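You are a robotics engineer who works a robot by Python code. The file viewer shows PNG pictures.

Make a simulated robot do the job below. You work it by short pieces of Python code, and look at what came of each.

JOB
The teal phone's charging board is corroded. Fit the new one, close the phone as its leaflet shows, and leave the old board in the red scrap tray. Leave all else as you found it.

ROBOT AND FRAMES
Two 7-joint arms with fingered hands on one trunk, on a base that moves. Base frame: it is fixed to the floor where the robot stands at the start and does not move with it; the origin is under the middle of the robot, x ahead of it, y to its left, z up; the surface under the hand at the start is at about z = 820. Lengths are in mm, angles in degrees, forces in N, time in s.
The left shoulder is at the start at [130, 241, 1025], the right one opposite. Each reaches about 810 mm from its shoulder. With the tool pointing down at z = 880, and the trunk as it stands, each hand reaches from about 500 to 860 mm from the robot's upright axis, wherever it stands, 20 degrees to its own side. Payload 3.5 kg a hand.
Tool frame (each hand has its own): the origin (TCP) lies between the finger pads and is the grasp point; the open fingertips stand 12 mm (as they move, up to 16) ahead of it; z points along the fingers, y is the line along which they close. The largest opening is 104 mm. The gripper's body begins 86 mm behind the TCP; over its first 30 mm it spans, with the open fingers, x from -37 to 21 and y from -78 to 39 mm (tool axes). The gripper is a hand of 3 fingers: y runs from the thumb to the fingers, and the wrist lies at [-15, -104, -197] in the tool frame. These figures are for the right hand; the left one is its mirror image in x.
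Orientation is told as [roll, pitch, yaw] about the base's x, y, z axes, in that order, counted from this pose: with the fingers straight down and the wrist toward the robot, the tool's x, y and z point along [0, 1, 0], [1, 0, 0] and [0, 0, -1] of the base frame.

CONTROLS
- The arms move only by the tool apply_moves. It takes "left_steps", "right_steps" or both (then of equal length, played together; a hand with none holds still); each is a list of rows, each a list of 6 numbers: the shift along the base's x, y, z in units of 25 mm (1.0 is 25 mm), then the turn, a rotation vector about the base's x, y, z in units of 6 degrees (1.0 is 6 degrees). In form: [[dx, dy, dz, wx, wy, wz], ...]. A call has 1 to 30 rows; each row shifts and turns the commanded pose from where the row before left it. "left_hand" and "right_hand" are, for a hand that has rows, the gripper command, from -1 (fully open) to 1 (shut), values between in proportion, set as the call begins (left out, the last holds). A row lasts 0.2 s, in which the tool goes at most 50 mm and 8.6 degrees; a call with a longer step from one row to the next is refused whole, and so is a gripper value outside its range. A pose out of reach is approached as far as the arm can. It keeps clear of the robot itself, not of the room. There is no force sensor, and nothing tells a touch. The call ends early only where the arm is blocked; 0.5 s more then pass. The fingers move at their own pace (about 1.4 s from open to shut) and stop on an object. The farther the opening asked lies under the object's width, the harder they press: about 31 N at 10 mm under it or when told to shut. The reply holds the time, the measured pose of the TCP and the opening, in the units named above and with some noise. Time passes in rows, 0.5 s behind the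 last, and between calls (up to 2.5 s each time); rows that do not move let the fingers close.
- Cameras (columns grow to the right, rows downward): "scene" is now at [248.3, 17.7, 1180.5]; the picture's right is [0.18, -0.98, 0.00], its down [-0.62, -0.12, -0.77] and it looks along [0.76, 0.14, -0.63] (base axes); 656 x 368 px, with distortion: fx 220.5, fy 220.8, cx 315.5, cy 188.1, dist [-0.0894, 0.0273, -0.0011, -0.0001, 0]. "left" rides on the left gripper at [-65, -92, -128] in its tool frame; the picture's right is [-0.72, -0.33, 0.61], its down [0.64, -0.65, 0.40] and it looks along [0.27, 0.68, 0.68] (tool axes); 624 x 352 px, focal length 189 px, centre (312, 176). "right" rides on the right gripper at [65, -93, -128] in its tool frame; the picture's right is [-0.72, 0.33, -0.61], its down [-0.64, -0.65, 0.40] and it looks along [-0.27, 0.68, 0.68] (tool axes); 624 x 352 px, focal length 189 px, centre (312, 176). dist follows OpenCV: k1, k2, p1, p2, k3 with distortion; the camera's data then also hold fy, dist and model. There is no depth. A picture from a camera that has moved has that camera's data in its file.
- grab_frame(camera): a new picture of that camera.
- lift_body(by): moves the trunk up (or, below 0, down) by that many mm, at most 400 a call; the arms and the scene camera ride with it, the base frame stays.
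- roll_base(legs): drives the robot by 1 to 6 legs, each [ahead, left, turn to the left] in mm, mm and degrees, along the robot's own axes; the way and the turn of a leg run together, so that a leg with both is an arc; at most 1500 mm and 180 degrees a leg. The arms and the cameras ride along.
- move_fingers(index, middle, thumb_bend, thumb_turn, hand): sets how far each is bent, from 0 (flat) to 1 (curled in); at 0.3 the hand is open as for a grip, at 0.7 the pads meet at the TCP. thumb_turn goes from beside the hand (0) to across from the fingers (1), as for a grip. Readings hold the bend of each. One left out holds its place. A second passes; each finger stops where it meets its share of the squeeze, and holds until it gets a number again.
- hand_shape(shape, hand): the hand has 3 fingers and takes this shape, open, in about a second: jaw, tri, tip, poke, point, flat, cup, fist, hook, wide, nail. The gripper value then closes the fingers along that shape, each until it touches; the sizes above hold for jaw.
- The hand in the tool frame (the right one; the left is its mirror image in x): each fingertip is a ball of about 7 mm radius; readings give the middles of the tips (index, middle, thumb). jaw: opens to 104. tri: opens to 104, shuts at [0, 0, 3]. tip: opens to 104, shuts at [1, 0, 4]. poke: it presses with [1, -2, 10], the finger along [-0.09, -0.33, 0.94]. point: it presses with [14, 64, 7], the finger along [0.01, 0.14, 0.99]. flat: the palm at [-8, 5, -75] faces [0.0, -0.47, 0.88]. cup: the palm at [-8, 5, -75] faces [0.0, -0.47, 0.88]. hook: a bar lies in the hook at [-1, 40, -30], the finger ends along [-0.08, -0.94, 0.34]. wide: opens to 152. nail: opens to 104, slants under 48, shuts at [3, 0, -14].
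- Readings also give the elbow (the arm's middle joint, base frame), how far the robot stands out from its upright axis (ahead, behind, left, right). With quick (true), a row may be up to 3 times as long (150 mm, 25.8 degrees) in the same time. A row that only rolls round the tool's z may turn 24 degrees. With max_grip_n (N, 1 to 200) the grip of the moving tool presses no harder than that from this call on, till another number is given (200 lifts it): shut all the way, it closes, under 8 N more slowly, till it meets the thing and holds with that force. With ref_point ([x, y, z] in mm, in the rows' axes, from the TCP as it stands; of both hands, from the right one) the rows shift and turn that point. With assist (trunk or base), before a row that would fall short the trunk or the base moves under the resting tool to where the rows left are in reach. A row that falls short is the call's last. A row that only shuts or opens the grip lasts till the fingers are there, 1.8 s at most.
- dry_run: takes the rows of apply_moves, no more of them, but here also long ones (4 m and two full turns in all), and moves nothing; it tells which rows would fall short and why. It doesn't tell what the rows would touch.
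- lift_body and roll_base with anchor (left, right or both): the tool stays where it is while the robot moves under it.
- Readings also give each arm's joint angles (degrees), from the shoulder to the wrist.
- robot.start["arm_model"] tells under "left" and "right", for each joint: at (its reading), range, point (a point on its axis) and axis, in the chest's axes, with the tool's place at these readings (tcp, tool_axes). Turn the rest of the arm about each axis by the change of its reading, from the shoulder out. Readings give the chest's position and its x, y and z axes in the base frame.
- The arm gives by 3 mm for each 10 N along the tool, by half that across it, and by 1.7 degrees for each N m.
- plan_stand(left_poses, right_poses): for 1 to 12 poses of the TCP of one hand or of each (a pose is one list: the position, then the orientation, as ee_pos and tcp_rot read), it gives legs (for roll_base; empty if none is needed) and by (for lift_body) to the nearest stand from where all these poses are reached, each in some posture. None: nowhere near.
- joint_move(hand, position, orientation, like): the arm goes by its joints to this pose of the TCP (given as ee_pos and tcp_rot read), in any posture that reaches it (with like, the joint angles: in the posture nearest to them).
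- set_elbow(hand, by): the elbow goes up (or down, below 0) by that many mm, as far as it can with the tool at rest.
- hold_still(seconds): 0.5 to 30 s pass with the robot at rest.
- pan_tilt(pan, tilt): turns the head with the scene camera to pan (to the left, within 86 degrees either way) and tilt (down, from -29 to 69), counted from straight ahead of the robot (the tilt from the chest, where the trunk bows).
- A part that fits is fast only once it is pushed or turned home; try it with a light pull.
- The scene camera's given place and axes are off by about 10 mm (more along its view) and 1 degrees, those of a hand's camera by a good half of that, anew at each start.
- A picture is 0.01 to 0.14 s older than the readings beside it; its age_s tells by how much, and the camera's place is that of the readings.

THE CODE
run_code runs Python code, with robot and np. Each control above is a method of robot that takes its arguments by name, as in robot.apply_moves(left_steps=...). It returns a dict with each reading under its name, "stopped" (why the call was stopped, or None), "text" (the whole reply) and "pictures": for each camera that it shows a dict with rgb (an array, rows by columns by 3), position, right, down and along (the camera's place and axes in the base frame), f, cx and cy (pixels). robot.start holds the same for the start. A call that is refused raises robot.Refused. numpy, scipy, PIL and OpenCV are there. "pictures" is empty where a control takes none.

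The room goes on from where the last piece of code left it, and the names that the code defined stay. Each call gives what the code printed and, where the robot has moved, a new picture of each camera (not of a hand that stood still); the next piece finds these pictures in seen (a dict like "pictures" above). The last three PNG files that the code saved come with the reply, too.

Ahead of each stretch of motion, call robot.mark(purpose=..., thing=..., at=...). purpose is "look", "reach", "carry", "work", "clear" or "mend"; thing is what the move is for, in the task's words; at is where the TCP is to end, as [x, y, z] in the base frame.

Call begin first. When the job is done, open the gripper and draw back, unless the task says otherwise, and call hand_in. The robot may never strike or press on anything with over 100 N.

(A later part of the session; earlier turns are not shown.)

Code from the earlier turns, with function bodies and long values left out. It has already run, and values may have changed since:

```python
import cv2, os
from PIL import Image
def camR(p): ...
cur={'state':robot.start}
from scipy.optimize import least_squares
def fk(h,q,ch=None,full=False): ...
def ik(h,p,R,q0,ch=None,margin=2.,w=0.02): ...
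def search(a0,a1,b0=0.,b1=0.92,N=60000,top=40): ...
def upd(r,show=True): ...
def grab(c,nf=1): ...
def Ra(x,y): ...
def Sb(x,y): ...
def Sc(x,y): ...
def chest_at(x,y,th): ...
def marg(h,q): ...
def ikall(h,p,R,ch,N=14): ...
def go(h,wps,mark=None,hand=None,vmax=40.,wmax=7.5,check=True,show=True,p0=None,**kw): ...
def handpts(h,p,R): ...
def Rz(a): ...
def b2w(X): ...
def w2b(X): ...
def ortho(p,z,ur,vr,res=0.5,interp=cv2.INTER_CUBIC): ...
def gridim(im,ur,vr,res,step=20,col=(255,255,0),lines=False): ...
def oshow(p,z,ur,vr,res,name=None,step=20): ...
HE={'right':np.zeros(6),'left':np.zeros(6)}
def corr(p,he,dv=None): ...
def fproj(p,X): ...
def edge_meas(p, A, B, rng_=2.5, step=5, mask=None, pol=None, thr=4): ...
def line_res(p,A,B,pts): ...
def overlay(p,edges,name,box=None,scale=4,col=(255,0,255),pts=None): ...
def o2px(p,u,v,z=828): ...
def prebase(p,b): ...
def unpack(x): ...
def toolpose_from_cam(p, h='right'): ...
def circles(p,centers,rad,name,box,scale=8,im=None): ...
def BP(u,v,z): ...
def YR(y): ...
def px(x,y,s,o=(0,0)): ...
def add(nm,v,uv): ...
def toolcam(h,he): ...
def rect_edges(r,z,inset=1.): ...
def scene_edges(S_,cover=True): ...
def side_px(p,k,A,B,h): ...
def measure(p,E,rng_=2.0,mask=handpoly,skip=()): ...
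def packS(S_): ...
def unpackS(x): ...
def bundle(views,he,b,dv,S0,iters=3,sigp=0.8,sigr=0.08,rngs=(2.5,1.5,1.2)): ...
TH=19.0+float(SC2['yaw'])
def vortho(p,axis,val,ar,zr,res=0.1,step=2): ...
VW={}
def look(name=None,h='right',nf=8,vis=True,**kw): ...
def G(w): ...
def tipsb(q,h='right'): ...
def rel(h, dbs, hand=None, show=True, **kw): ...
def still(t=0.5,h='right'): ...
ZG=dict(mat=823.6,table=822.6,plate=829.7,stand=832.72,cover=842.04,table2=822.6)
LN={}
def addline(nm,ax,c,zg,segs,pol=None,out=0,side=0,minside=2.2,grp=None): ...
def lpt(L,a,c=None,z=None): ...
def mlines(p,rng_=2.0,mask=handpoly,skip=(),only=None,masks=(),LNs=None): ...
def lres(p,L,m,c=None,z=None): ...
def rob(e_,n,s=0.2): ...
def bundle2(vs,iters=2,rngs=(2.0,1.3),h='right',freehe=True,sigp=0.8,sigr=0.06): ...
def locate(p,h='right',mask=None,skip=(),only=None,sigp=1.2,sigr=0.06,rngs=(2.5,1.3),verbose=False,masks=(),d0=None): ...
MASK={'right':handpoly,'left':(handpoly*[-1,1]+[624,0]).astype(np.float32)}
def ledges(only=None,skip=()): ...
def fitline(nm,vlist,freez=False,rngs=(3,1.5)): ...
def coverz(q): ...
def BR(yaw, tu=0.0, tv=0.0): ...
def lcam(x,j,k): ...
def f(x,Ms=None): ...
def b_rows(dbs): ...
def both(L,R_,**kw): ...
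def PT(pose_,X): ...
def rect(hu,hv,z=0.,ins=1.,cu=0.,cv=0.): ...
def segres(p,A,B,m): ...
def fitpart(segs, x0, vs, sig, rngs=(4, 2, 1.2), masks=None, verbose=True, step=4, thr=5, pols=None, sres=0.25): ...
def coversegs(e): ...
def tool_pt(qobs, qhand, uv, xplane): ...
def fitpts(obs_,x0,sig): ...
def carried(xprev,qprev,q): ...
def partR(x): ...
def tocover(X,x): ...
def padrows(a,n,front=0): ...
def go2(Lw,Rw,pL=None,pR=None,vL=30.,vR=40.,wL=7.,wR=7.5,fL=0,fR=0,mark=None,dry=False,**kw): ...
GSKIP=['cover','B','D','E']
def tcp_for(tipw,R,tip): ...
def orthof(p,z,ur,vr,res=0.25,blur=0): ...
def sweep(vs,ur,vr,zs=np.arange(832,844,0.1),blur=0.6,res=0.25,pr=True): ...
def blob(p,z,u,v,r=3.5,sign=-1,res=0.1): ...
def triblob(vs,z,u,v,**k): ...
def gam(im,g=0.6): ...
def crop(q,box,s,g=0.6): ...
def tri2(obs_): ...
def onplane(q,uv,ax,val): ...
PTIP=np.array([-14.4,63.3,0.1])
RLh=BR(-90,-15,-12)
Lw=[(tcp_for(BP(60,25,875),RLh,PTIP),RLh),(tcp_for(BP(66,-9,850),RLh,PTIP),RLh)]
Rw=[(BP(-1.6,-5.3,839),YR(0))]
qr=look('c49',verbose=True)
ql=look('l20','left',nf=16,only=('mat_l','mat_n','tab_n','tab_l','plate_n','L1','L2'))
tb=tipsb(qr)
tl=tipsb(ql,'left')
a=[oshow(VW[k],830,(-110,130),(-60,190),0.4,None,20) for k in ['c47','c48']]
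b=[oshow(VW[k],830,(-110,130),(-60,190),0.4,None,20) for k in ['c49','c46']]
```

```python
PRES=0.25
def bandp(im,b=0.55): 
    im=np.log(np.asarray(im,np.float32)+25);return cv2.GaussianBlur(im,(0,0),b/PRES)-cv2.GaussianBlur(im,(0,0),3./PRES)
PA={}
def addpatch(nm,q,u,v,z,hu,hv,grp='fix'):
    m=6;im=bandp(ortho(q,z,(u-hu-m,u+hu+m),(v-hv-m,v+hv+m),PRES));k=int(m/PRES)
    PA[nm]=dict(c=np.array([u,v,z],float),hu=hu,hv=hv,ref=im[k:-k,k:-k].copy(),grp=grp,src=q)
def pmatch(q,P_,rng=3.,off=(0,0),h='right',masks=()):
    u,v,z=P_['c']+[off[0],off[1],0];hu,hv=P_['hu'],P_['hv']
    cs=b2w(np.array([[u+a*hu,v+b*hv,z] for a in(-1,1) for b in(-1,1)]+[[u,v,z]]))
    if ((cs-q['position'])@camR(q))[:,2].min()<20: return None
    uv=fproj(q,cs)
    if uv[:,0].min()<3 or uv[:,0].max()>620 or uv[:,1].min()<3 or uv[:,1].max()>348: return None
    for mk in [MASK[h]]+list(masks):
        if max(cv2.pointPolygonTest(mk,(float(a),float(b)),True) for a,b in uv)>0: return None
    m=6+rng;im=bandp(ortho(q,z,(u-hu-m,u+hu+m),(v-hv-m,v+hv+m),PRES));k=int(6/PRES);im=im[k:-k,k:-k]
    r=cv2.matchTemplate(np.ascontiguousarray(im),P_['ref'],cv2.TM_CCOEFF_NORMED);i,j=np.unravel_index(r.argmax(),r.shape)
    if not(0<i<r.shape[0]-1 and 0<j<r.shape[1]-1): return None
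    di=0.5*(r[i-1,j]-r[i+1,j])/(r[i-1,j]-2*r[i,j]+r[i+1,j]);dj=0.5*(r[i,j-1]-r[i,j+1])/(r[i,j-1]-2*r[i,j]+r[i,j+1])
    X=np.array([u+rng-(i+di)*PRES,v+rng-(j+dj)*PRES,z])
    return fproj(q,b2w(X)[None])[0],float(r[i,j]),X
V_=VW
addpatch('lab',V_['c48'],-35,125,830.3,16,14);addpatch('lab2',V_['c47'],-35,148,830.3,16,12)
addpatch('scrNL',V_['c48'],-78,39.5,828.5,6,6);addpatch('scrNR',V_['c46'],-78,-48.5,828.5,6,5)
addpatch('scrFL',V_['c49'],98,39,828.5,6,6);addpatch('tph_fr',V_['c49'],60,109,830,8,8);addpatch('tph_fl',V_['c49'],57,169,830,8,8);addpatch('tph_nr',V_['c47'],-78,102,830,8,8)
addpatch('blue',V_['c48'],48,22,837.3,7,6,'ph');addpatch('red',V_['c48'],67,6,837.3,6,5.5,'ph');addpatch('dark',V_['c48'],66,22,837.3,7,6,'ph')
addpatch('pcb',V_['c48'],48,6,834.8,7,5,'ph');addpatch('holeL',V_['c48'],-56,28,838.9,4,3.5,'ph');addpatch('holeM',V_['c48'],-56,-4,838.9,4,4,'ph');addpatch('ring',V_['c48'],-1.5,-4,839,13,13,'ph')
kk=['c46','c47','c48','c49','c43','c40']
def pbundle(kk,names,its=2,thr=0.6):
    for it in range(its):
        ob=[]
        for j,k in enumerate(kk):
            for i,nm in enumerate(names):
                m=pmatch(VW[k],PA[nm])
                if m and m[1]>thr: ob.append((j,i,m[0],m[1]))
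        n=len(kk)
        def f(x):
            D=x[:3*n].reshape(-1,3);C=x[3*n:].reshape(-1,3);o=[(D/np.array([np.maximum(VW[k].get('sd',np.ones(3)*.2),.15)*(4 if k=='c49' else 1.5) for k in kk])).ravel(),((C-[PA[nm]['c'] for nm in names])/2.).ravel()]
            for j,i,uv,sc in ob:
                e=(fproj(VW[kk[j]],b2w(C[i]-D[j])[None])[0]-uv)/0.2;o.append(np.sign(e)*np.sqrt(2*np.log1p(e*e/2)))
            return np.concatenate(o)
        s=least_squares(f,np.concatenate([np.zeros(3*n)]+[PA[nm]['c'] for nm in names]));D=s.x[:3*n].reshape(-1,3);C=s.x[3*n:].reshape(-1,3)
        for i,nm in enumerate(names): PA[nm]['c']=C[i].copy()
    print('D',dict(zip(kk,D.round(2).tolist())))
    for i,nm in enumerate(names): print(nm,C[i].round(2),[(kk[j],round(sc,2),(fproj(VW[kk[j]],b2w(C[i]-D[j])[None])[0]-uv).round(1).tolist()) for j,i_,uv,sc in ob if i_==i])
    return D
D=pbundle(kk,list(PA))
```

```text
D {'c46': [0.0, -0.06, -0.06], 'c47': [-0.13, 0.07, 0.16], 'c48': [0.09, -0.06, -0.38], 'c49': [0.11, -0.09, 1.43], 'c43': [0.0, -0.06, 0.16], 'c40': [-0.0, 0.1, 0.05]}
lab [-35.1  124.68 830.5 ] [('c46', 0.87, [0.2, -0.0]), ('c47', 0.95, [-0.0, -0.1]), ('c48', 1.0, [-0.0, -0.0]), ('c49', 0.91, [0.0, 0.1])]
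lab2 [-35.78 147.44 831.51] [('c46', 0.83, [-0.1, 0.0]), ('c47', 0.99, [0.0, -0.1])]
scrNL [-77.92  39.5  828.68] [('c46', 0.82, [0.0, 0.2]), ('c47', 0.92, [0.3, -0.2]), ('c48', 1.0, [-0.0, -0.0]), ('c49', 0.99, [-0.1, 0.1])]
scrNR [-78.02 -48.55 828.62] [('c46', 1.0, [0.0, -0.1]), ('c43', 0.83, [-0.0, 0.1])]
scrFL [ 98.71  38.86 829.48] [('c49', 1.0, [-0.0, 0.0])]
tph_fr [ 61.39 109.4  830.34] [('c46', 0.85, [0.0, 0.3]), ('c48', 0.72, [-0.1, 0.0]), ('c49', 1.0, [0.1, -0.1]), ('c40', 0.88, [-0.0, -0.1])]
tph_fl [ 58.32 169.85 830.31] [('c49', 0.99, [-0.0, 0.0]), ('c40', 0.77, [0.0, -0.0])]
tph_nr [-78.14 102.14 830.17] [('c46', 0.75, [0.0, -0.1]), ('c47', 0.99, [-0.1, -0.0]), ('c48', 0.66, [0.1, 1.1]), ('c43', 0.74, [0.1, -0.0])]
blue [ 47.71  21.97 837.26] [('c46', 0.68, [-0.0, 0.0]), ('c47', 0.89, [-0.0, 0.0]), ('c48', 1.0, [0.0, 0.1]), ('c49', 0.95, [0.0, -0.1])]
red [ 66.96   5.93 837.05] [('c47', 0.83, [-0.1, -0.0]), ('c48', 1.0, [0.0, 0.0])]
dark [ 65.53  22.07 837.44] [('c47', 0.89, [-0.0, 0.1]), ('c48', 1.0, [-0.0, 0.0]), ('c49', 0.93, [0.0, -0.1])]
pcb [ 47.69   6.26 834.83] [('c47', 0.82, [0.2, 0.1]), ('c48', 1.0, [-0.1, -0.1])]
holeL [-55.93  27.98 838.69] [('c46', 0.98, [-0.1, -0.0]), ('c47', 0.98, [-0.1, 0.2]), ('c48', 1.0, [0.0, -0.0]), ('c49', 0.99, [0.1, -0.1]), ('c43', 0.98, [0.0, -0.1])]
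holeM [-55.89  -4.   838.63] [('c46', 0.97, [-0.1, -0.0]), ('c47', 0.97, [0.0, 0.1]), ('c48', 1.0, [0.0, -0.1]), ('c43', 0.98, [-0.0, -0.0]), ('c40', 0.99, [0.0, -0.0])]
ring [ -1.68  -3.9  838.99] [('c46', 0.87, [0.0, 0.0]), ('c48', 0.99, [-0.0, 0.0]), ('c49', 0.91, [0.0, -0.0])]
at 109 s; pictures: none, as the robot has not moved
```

```python
PH=np.zeros(3)   # phone shift du,dv,dz
PSKIP=[]
def locate(p,h='right',mask=None,skip=(),only=None,sigp=1.2,sigr=0.06,rngs=(2.5,1.3),verbose=False,masks=(),d0=None,sigph=(0.5,0.3,0.15),thr=0.62):
    d=np.zeros(9) if d0 is None else np.concatenate([d0,np.zeros(3)])
    if mask is None: mask=MASK[h]
    p['rgb']=np.asarray(p['rgb'],np.float32);sigph=np.array(sigph)
    for it,rg_ in enumerate((None,)+tuple(rngs)):
        q=corr(p,HE[h],d[:6])
        M=mlines(q,rg_,mask,tuple(skip)+tuple(GSKIP),only,masks) if rg_ else {}
        ob=[]
        for nm,P_ in PA.items():
            if nm in skip or nm in PSKIP or P_['grp'] in skip: continue
            m=pmatch(q,P_,4. if it==0 else 2.5,(PH+d[6:])[:2] if P_['grp']=='ph' else (0,0),h,masks)
            if m and m[1]>thr: ob.append((nm,m[0],m[1]))
        def pres(q,d,nm,uv): return fproj(q,b2w(PA[nm]['c']+((PH+d[6:]) if PA[nm]['grp']=='ph' else 0))[None])[0]-uv
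        def f(d):
            q=corr(p,HE[h],d[:6]);o=[d[:3]/sigp,d[3:6]/sigr,d[6:]/sigph]+[rob(lres(q,LN[k],m),len(m)) for k,m in M.items()]
            for nm,uv,sc in ob:
                e=pres(q,d,nm,uv)/(0.12 if sc>0.85 else 0.25);o.append(np.sign(e)*np.sqrt(3*np.log1p(e*e/3)))
            return np.concatenate(o)
        sol=least_squares(f,d,max_nfev=20);d=sol.x
    q=corr(p,HE[h],d[:6]);tc=toolcam(h,HE[h]);Rt=camR(q)@camR(tc).T;q['tcp']=q['position']-Rt@tc['position'];q['Rt']=Rt;q['d']=d[:6];q['ph']=PH+d[6:];q['h']=h
    C=np.linalg.inv(sol.jac.T@sol.jac)[:3,:3];q['sd']=np.sqrt(np.diag(Rz(-TH)@C@Rz(TH)))
    print('   lines',sum(len(m) for m in M.values()),'patches',[nm for nm,_,_ in ob],'ph',q['ph'].round(2),'sd',q['sd'].round(2))
    if verbose: print({k:(round(float(np.median(lres(q,LN[k],m))),2),len(m)) for k,m in M.items()},{nm:(round(sc,2),pres(q,d,nm,uv).round(1).tolist()) for nm,uv,sc in ob})
    return q
def reloc(k,h='right',**kw):
    o=VW[k];q=locate(o['raw'],h,**kw)
    for a in ('raw','state','ctcp','cRt'): q[a]=o[a]
    VW[k]=q;print(k,w2b(q['tcp']),'was',w2b(o['tcp']));return q
for k in ['c46','c47','c48']: reloc(k)
qr=reloc('c49',verbose=True)
LO=('mat_l','mat_n','tab_n','tab_l','plate_n')
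ql=reloc('l20','left',only=LO,verbose=True);reloc('l19','left',only=LO,verbose=True)
tb=tipsb(qr);tl=tipsb(ql,'left');print(tb,tl)
circles(ql,b2w(tb[[0,2]]),7,'l.png',(290,70,440,190),8,crop(ql,(290,70,440,190),8,0.8));
```

```text
lines 164 patches ['lab', 'lab2', 'scrNL', 'scrNR', 'tph_fr', 'tph_nr', 'blue', 'holeL', 'holeM', 'ring'] ph [ 0.08  0.07 -0.  ] sd [0.16 0.14 0.13]
c46 [  4.23 -68.32 891.55] was [  4.24 -68.27 891.56]
   lines 94 patches ['lab', 'lab2', 'scrNL', 'tph_nr', 'blue', 'red', 'dark', 'pcb', 'holeL', 'holeM'] ph [ 0.19  0.08 -0.01] sd [0.13 0.13 0.11]
c47 [-56.48  -4.8  862.18] was [-56.44  -4.89 862.04]
   lines 86 patches ['lab', 'scrNL', 'tph_fr', 'tph_nr', 'blue', 'red', 'dark', 'pcb', 'holeL', 'holeM', 'ring'] ph [-0.05 -0.01  0.1 ] sd [0.13 0.11 0.1 ]
c48 [ -1.1   -7.63 858.31] was [ -1.14  -7.59 858.57]
   lines 82 patches ['lab', 'scrNL', 'scrFL', 'tph_fr', 'tph_fl', 'blue', 'dark', 'holeL', 'ring'] ph [-0.1  -0.06  0.07] sd [0.1  0.09 0.09]
{'mat_l': (-0.06, 9), 'mat_r': (-1.08, 2), 'tab_l': (0.02, 58), 'plate_r': (1.49, 2), 'plate_n': (0.12, 6), 'H_f': (-1.44, 1), 'I_n': (-0.25, 1), 'I_f': (-0.07, 1), 'I_r': (-0.24, 1), 'I_l': (0.01, 1)} {'lab': (0.93, [0.0, 0.1]), 'scrNL': (0.99, [0.0, -0.2]), 'scrFL': (1.0, [-0.1, 0.0]), 'tph_fr': (1.0, [0.0, -0.0]), 'tph_fl': (0.99, [0.1, -0.0]), 'blue': (0.95, [-0.0, -0.1]), 'dark': (0.92, [-0.0, 0.0]), 'holeL': (1.0, [0.1, -0.0]), 'ring': (0.93, [-0.1, 0.1])}
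c49 [ -1.77  -6.97 839.24] was [ -1.78  -6.85 837.52]
   lines 102 patches ['scrNL', 'tph_fr', 'tph_nr', 'blue', 'pcb', 'holeL', 'holeM', 'ring'] ph [ 0.23 -0.18  0.02] sd [0.15 0.12 0.17]
{'mat_l': (-0.37, 17), 'mat_n': (-0.03, 8), 'tab_n': (-0.25, 19), 'tab_l': (-0.94, 54), 'plate_n': (-0.46, 4)} {'scrNL': (0.74, [-1.5, -0.3]), 'tph_fr': (0.95, [0.0, 0.0]), 'tph_nr': (0.78, [0.2, -0.3]), 'blue': (0.69, [-0.6, 0.4]), 'pcb': (0.63, [0.2, -0.7]), 'holeL': (0.93, [0.0, -0.0]), 'holeM': (0.84, [-0.1, 0.2]), 'ring': (0.73, [0.1, 0.1])}
l20 [ 79.24  50.81 835.04] was [ 80.03  49.95 835.1 ]
   lines 72 patches ['lab', 'lab2', 'scrNL', 'tph_fl', 'tph_nr', 'holeL', 'holeM'] ph [ 0.28 -0.14  0.06] sd [0.19 0.19 0.26]
{'mat_l': (-0.01, 16), 'mat_n': (-0.05, 9), 'tab_n': (-0.21, 18), 'tab_l': (-0.64, 27), 'plate_n': (-0.37, 2)} {'lab': (0.86, [0.4, 0.8]), 'lab2': (0.86, [0.0, -2.0]), 'scrNL': (0.67, [-0.6, -0.9]), 'tph_fl': (0.78, [-0.6, 0.0]), 'tph_nr': (0.73, [0.5, -0.3]), 'holeL': (0.85, [0.1, 0.1]), 'holeM': (0.82, [0.1, 0.1])}
l19 [ -0.29 110.03 866.04] was [  0.05 108.89 865.89]
[[ 31.41  -6.99 850.69]
 [ -5.86 -15.45 885.57]
 [-35.89  -7.23 851.99]] [[ 65.65  -9.83 851.66]
 [102.13  69.1  884.87]
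 [ 70.    26.79 871.32]]
at 109 s; pictures: l.png
```

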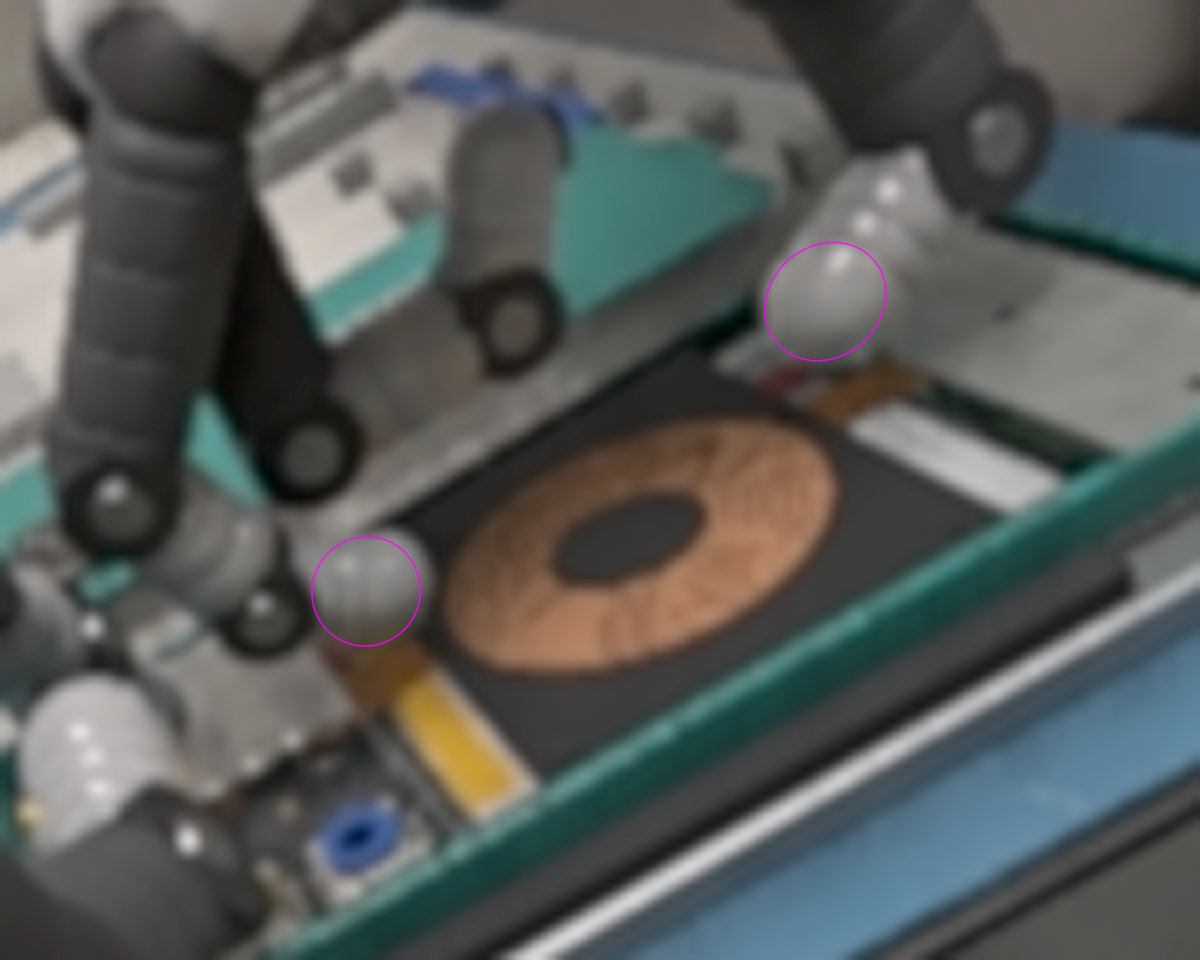

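```python
robot.mark(purpose='reach',thing='wireless coil',at=[float(a) for a in BP(-1,-5,831)])
both([(0,0,-4),(0,0,-3.5),(0,0,-2.5)],[(0.8,2,-3.5,0,-1,0),(0,0,-3),(0,0,-1.7)])
def st2(n,left=True,boxr=(240,120,370,300),boxl=(290,70,440,190),sr=6,sl=8,**kw):
    global qr,ql,tb,tl
    qr=look('c%d'%n,**kw);tb=tipsb(qr);print('R tips',tb[[0,2]].round(1).tolist(),'w',cur['state']['right_width'],cur['state']['right_bend'])
    circles(qr,b2w(tb[[0,2]]),7,'r.png',boxr,sr,crop(qr,boxr,sr,0.8))
    if left:
        ql=look('L%d'%n,'left',nf=12,only=LO);tl=tipsb(ql,'left');print('L tip',tl[0].round(1),cur['state']['left_fingertips'][0])
        Image.fromarray(crop(ql,boxl,sl,0.8)).save('l.png')
st2(50)
```

```text
t 110.1 stop None L [ 78.53  53.5  825.5 ] R [ -0.52  -3.   833.3 ] w 51.3 [[-0.4, 34.1, -10.7], [-8.7, -4.0, -46.3], [-0.6, -34.8, -13.3]]
   lines 78 patches ['lab', 'scrNL', 'tph_fr', 'tph_fl', 'blue', 'dark', 'holeL'] ph [-0.08 -0.02  0.07] sd [0.1  0.09 0.09]
look c50 tcp(b) [ -0.91  -3.58 833.43] rpy [-0.18 -0.7  -0.17] | cam [ -0.34  -2.45 833.1 ] | read [ -0.52  -3.   833.3 ] d [-0.18 -1.07  0.27 -0.06 -0.01 -0.03]
R tips [[33.1, -4.0, 844.5], [-35.9, -4.0, 846.3]] w 51.3 [0.56, 0.93, 0.38, 1.0]
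   lines 99 patches ['scrNL', 'tph_fr', 'tph_nr', 'blue', 'holeL', 'holeM', 'ring'] ph [ 0.1  -0.28 -0.01] sd [0.14 0.12 0.17]
look L50 tcp(b) [ 78.69  52.04 827.19] rpy [-14.9  -12.32 -89.59] | cam [ 80.91  53.9  826.41] | read [ 78.53  53.5  825.5 ] d [-1.55 -2.73  0.95  0.09  0.01  0.05]
L tip [ 65.8  -9.8 845.6] [-14.1, 64.2, -1.2]
at 110 s; pictures: scene, right, left, r.png, l.png
```

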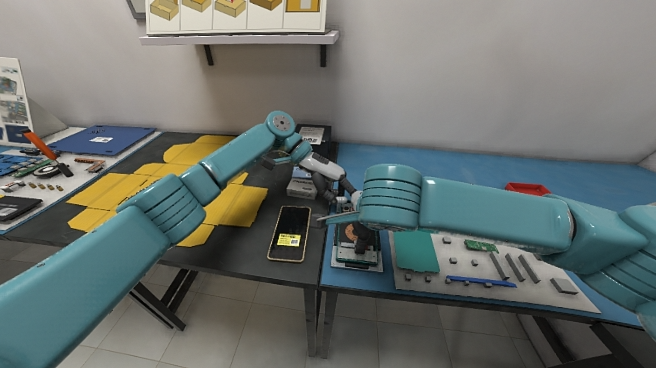

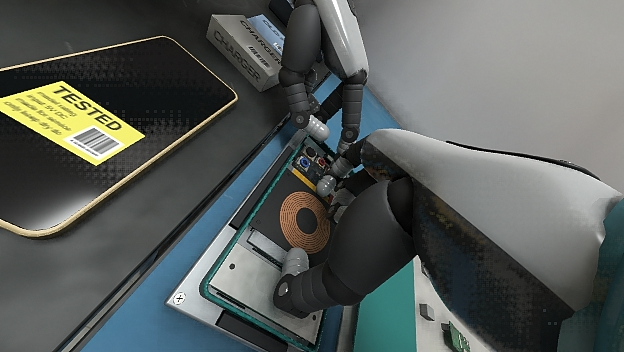

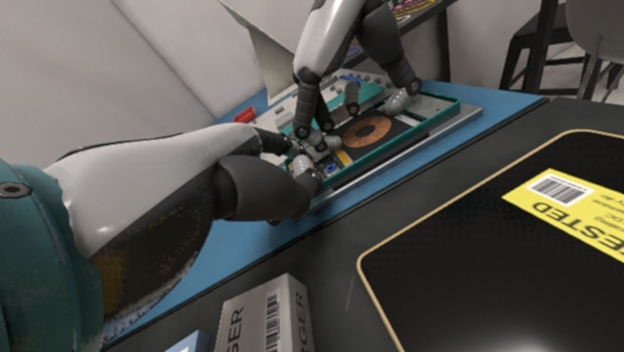

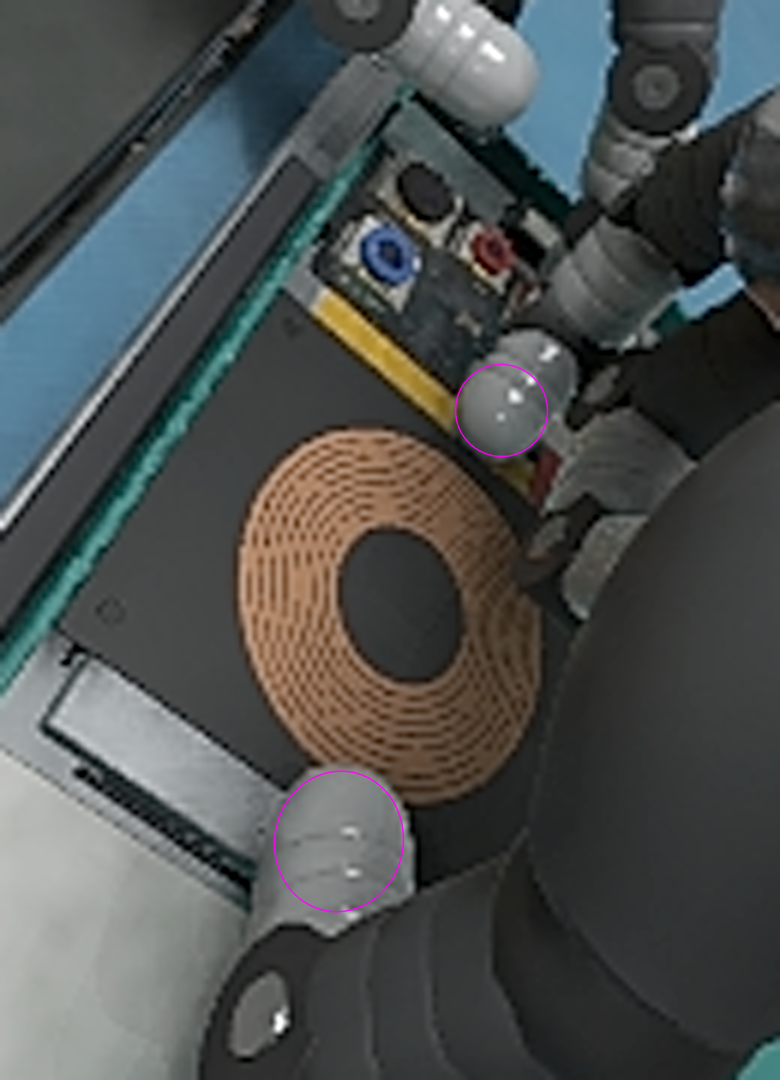

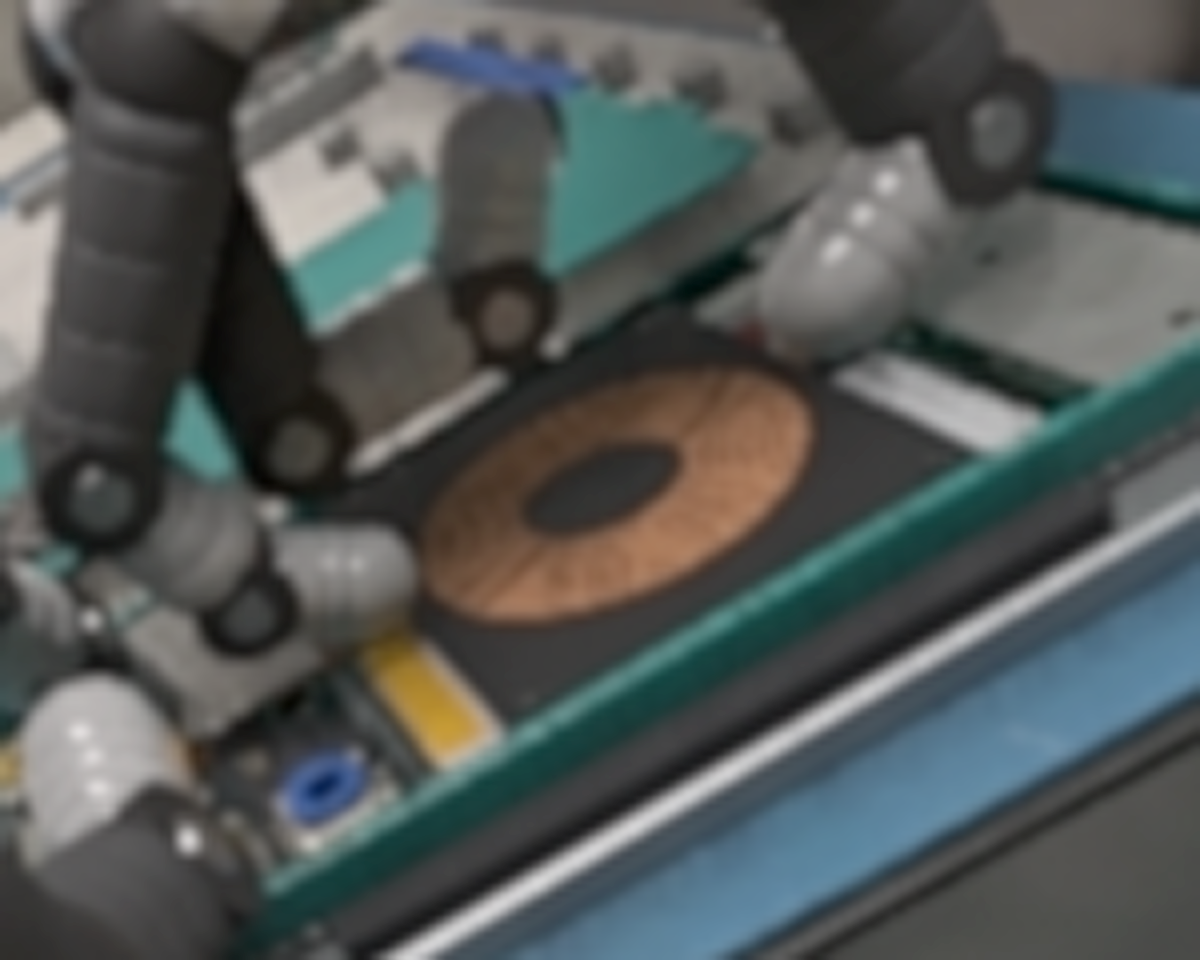

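```python
robot.mark(purpose='work',thing='wireless coil',at=[float(a) for a in BP(-1,-4,832)])
rel('right',[(0,0,-0.8),(0,0,-0.7),(0,0,0),(0,0,0),(0,0,0)],hand=1,max_grip_n=8)
st2(51)
```

```text
t 111.4 stop None [ -0.93  -2.96 833.3 ] [-0.1, -0.9, 19.2] w 51.3 [[-0.4, 34.1, -10.7], [-9.1, -3.1, -53.6], [0.7, -32.7, -12.9]]
   lines 79 patches ['lab', 'scrNL', 'tph_fr', 'tph_fl', 'blue', 'dark', 'holeL'] ph [ 0.01 -0.05  0.04] sd [0.1  0.09 0.09]
look c51 tcp(b) [ -1.22  -3.53 833.4 ] rpy [-0.13 -0.95  0.01] | cam [ -0.7   -1.28 832.91] | read [ -0.93  -2.96 833.3 ] d [ 0.24 -1.96  0.4  -0.12 -0.02 -0.05]
R tips [[32.7, -3.9, 844.7], [-34.1, -2.8, 845.8]] w 51.3 [0.56, 0.97, 0.38, 1.0]
   lines 99 patches ['scrNL', 'tph_fr', 'tph_nr', 'blue', 'holeL', 'holeM', 'ring'] ph [ 0.2  -0.2  -0.03] sd [0.14 0.12 0.17]
look L51 tcp(b) [ 78.71  52.05 827.21] rpy [-15.16 -12.36 -89.48] | cam [ 80.5   54.03 825.94] | read [ 78.5   53.72 826.  ] d [-1.07 -2.51  1.31  0.03 -0.01  0.  ]
L tip [ 65.1  -8.9 844.1] [-14.6, 63.0, 0.3]
at 111 s; pictures: scene, r.png, l.png
```

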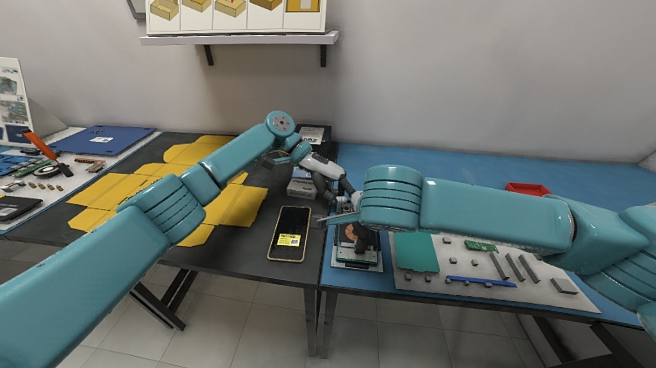

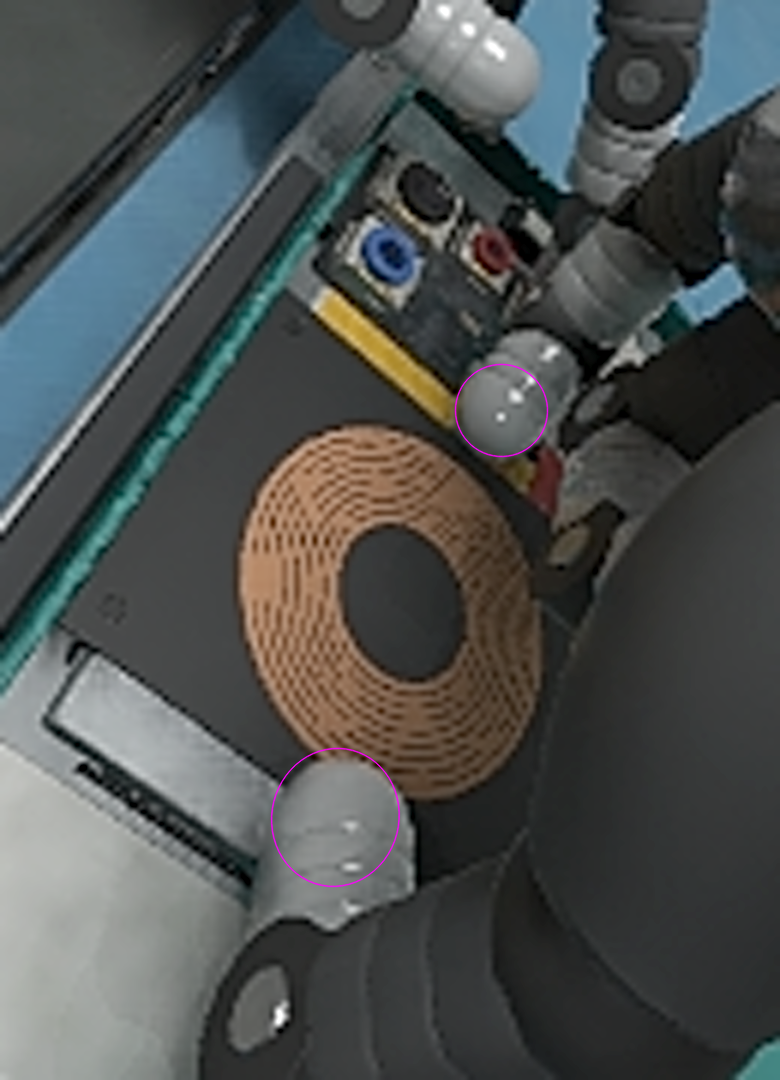

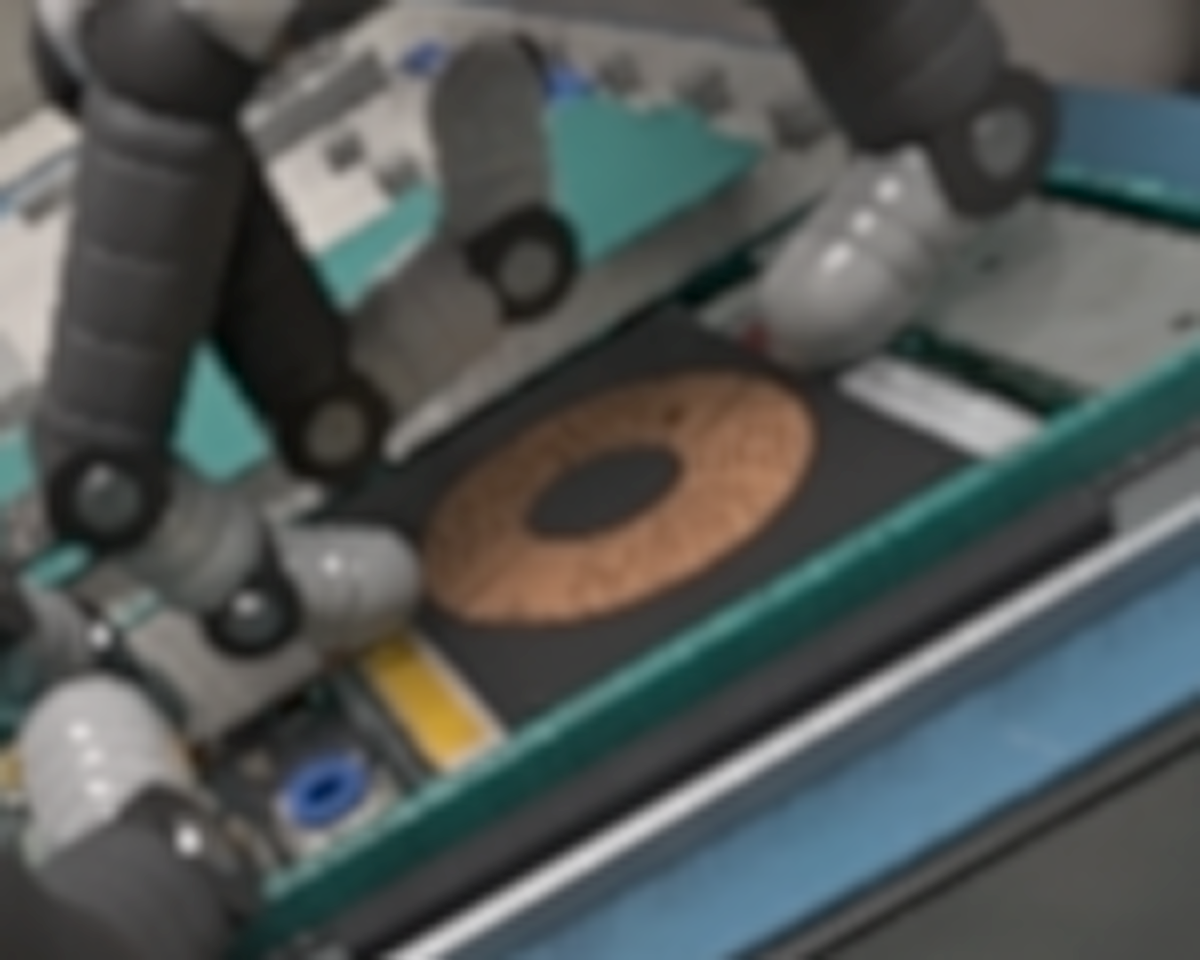

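```python
rel('right',[(0,0,0.3),(0,0,0.2),(0,0,0),(0,0,0)],hand=1,max_grip_n=16)
st2(52)
```

```text
t 112.3 stop None [ -0.83  -2.99 833.4 ] [0.0, -0.8, 19.2] w 51.3 [[-0.4, 34.1, -10.7], [-8.9, -1.1, -59.1], [0.7, -32.7, -12.9]]
   lines 78 patches ['lab', 'scrNL', 'tph_fr', 'tph_fl', 'blue', 'dark', 'holeL'] ph [-0.07 -0.01  0.08] sd [0.1  0.09 0.09]
look c52 tcp(b) [ -1.19  -3.51 833.53] rpy [-0.11 -0.91 -0.02] | cam [ -0.69  -1.2  833.02] | read [ -0.83  -2.99 833.4 ] d [ 0.26 -1.99  0.41 -0.12 -0.03 -0.05]
R tips [[32.7, -3.9, 844.8], [-34.1, -2.8, 845.9]] w 51.3 [0.56, 1.0, 0.38, 1.0]
   lines 99 patches ['scrNL', 'tph_fr', 'tph_nr', 'blue', 'holeL', 'holeM', 'ring'] ph [ 0.05 -0.16 -0.01] sd [0.14 0.12 0.16]
look L52 tcp(b) [ 78.43  51.78 826.91] rpy [-15.17 -12.34 -89.59] | cam [ 80.29  53.72 825.67] | read [ 78.28  53.38 825.8 ] d [-1.12 -2.46  1.25  0.02 -0.01 -0.01]
L tip [ 64.7  -9.1 843.8] [-14.6, 63.0, 0.3]
at 112 s; pictures: scene, left, r.png, l.png
```

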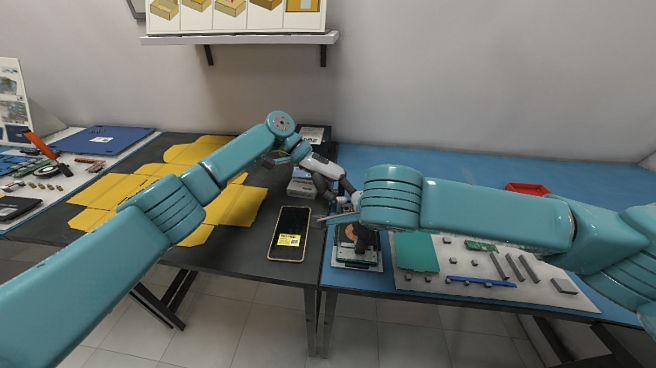

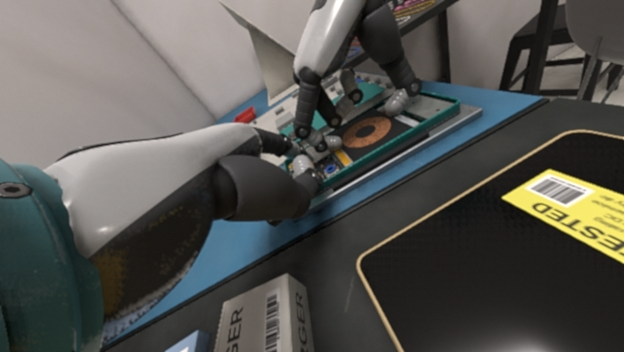

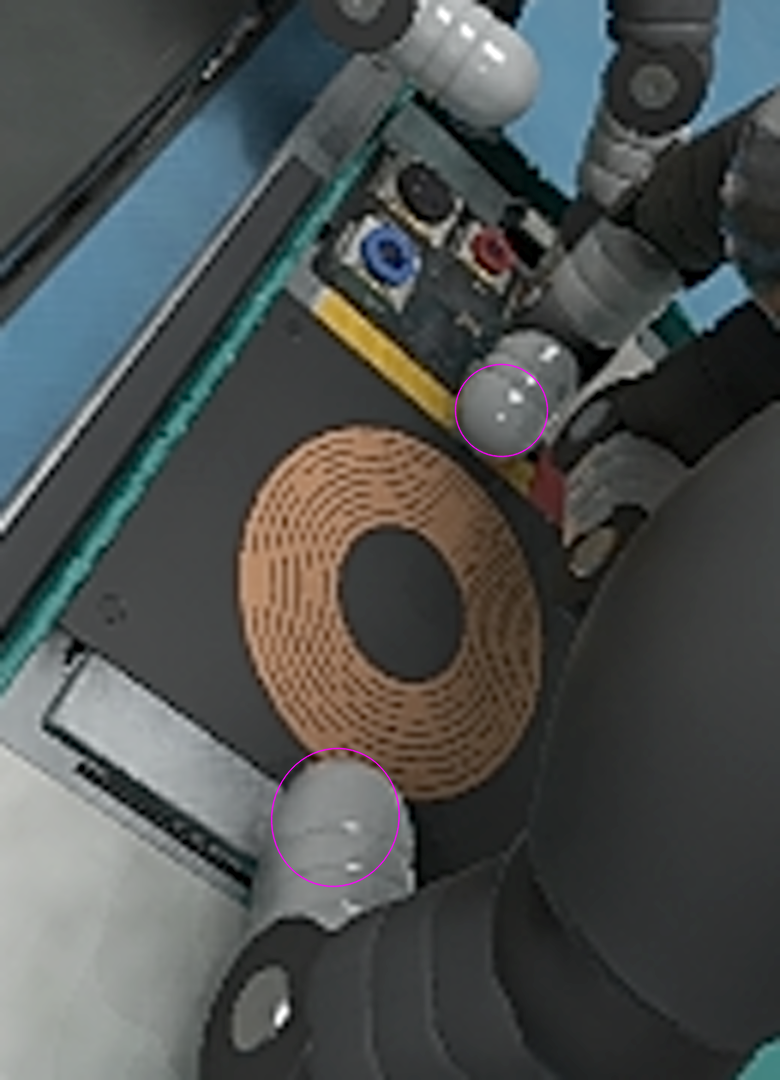

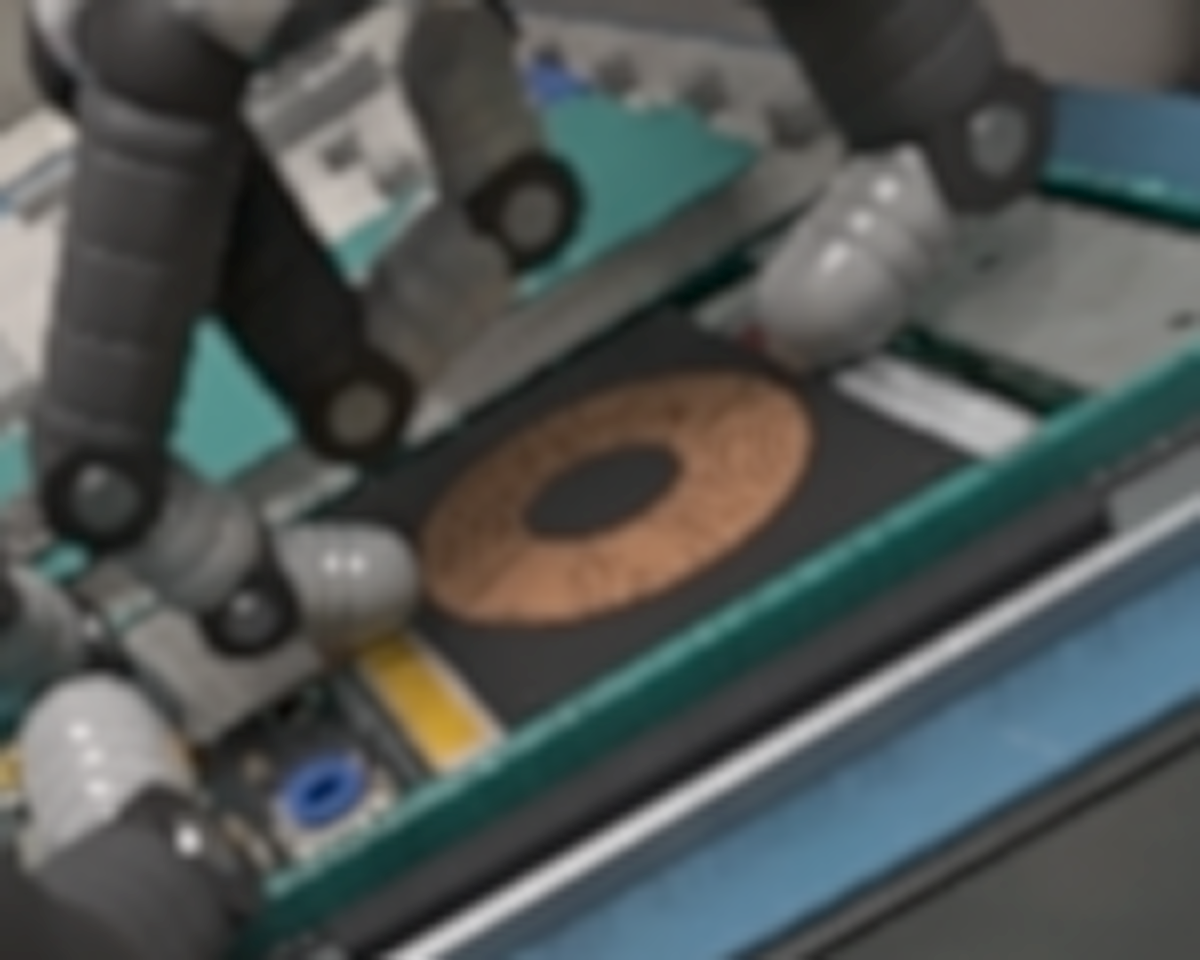

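```python
ql=look('L52','left',nf=30,only=LO)
E_=[(BP(u,-25,838.9),BP(u,30,838.9)) for u in (-31.4,27.4)]
b1=(372,82,412,122);b2=(318,125,358,165)
i1=gam(overlay(ql,E_,None,b1,15),0.7);i2=gam(overlay(ql,E_,None,b2,15),0.7)
i1=circles(ql,b2w(tb[[0,2]]),7,None,b1,15,i1);i2=circles(ql,b2w(tb[[0,2]]),7,None,b2,15,i2)
qr=look('c52',nf=20)
b3=(275,235,315,275);b4=(305,170,345,210)
i3=gam(overlay(qr,E_,None,b3,15),0.7);i4=gam(overlay(qr,E_,None,b4,15),0.7)
Image.fromarray(np.vstack([np.hstack([i1,i2]),np.hstack([i3,i4])])).save('a.png')
a=vortho(ql,'v',-3.5,(-70,60),(830,870),0.1);Image.fromarray(a).save('b.png');print(w2b(ql['position']))
```

```text
lines 99 patches ['scrNL', 'tph_fr', 'tph_nr', 'blue', 'holeL', 'holeM', 'ring'] ph [ 0.06 -0.16 -0.01] sd [0.14 0.12 0.16]
look L52 tcp(b) [ 78.43  51.78 826.91] rpy [-15.17 -12.34 -89.59] | cam [ 80.29  53.72 825.67] | read [ 78.28  53.38 825.8 ] d [-1.12 -2.46  1.25  0.02 -0.01 -0.01]
   lines 78 patches ['lab', 'scrNL', 'tph_fr', 'tph_fl', 'blue', 'dark', 'holeL'] ph [-0.07 -0.01  0.08] sd [0.1  0.09 0.09]
look c52 tcp(b) [ -1.19  -3.51 833.54] rpy [-0.11 -0.91 -0.02] | cam [ -0.69  -1.2  833.02] | read [ -0.83  -2.99 833.4 ] d [ 0.26 -1.99  0.42 -0.12 -0.03 -0.05]
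[ 51.42 167.9  940.95]
at 112 s; pictures: a.png, b.png
```

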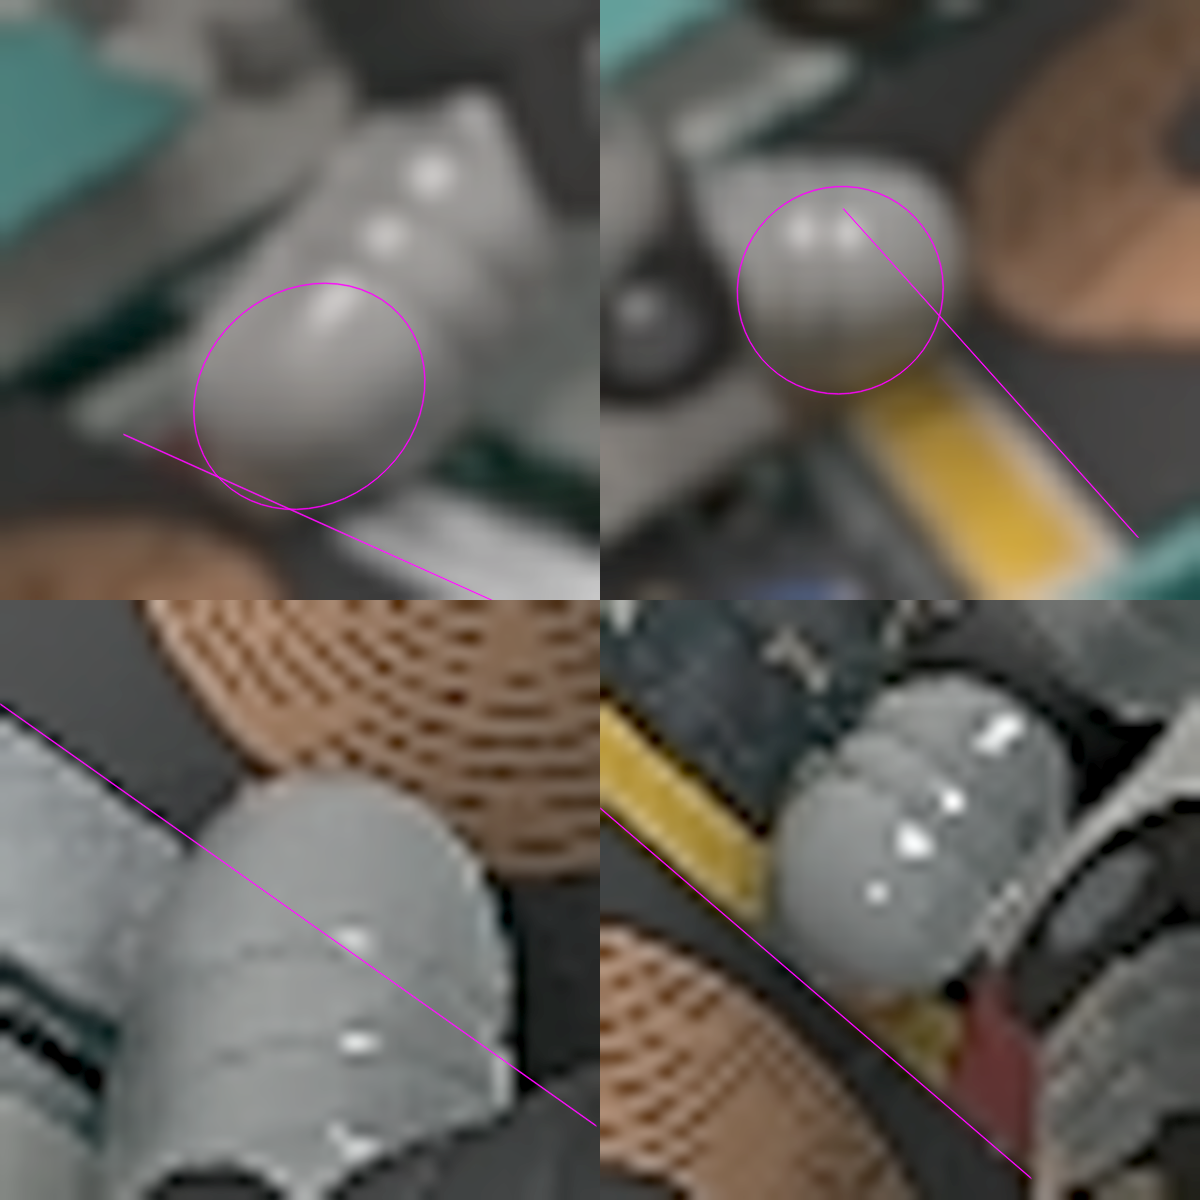

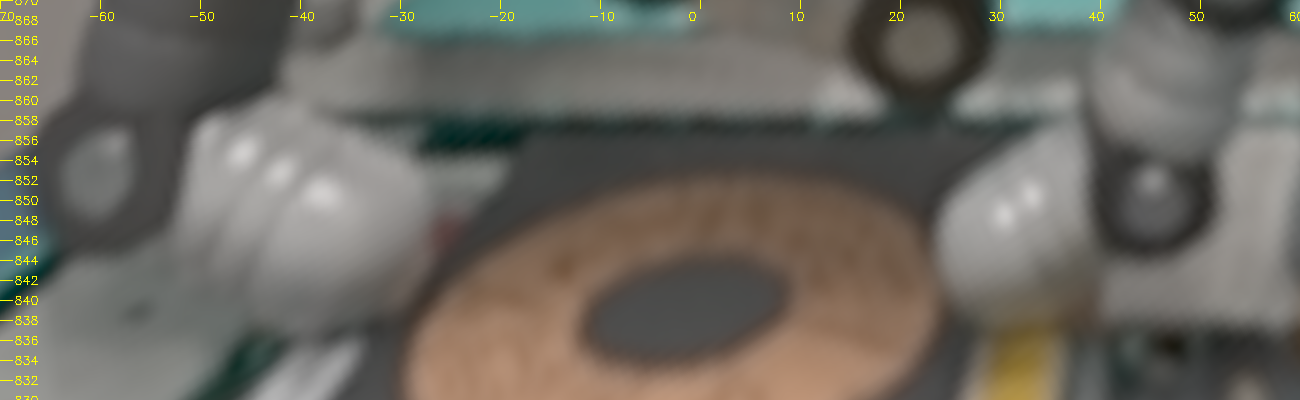

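```python
rel('right',[(0,0,0.8),(0,0,0.8),(0,0,0.6),(0,0,0)])
st2(53)
```

```text
t 113.3 stop None [ -0.83  -2.99 833.5 ] [-0.1, -0.8, 19.2] w 51.4 [[-0.4, 34.1, -10.7], [-8.9, -1.1, -59.1], [-0.1, -33.8, -11.9]]
   lines 79 patches ['lab', 'scrNL', 'tph_fr', 'tph_fl', 'blue', 'dark', 'holeL'] ph [-0.03 -0.01  0.07] sd [0.1  0.09 0.09]
look c53 tcp(b) [ -1.18  -3.51 833.63] rpy [-0.14 -0.84 -0.01] | cam [ -0.63  -1.22 833.13] | read [ -0.83  -2.99 833.5 ] d [ 0.2  -1.99  0.4  -0.11 -0.03 -0.06]
R tips [[32.8, -3.9, 844.8], [-35.1, -3.6, 845.0]] w 51.4 [0.56, 1.0, 0.38, 1.0]
   lines 100 patches ['scrNL', 'tph_fr', 'tph_nr', 'blue', 'holeL', 'holeM', 'ring'] ph [ 0.01 -0.11 -0.06] sd [0.14 0.12 0.17]
look L53 tcp(b) [ 78.38  51.51 826.95] rpy [-15.06 -12.33 -89.69] | cam [ 78.52  52.64 827.05] | read [ 78.34  53.25 825.7 ] d [ 0.18 -1.23 -0.03  0.02  0.03  0.07]
L tip [ 64.5  -9.4 843.8] [-14.6, 63.0, 0.3]
at 113 s; pictures: scene, r.png, l.png
```

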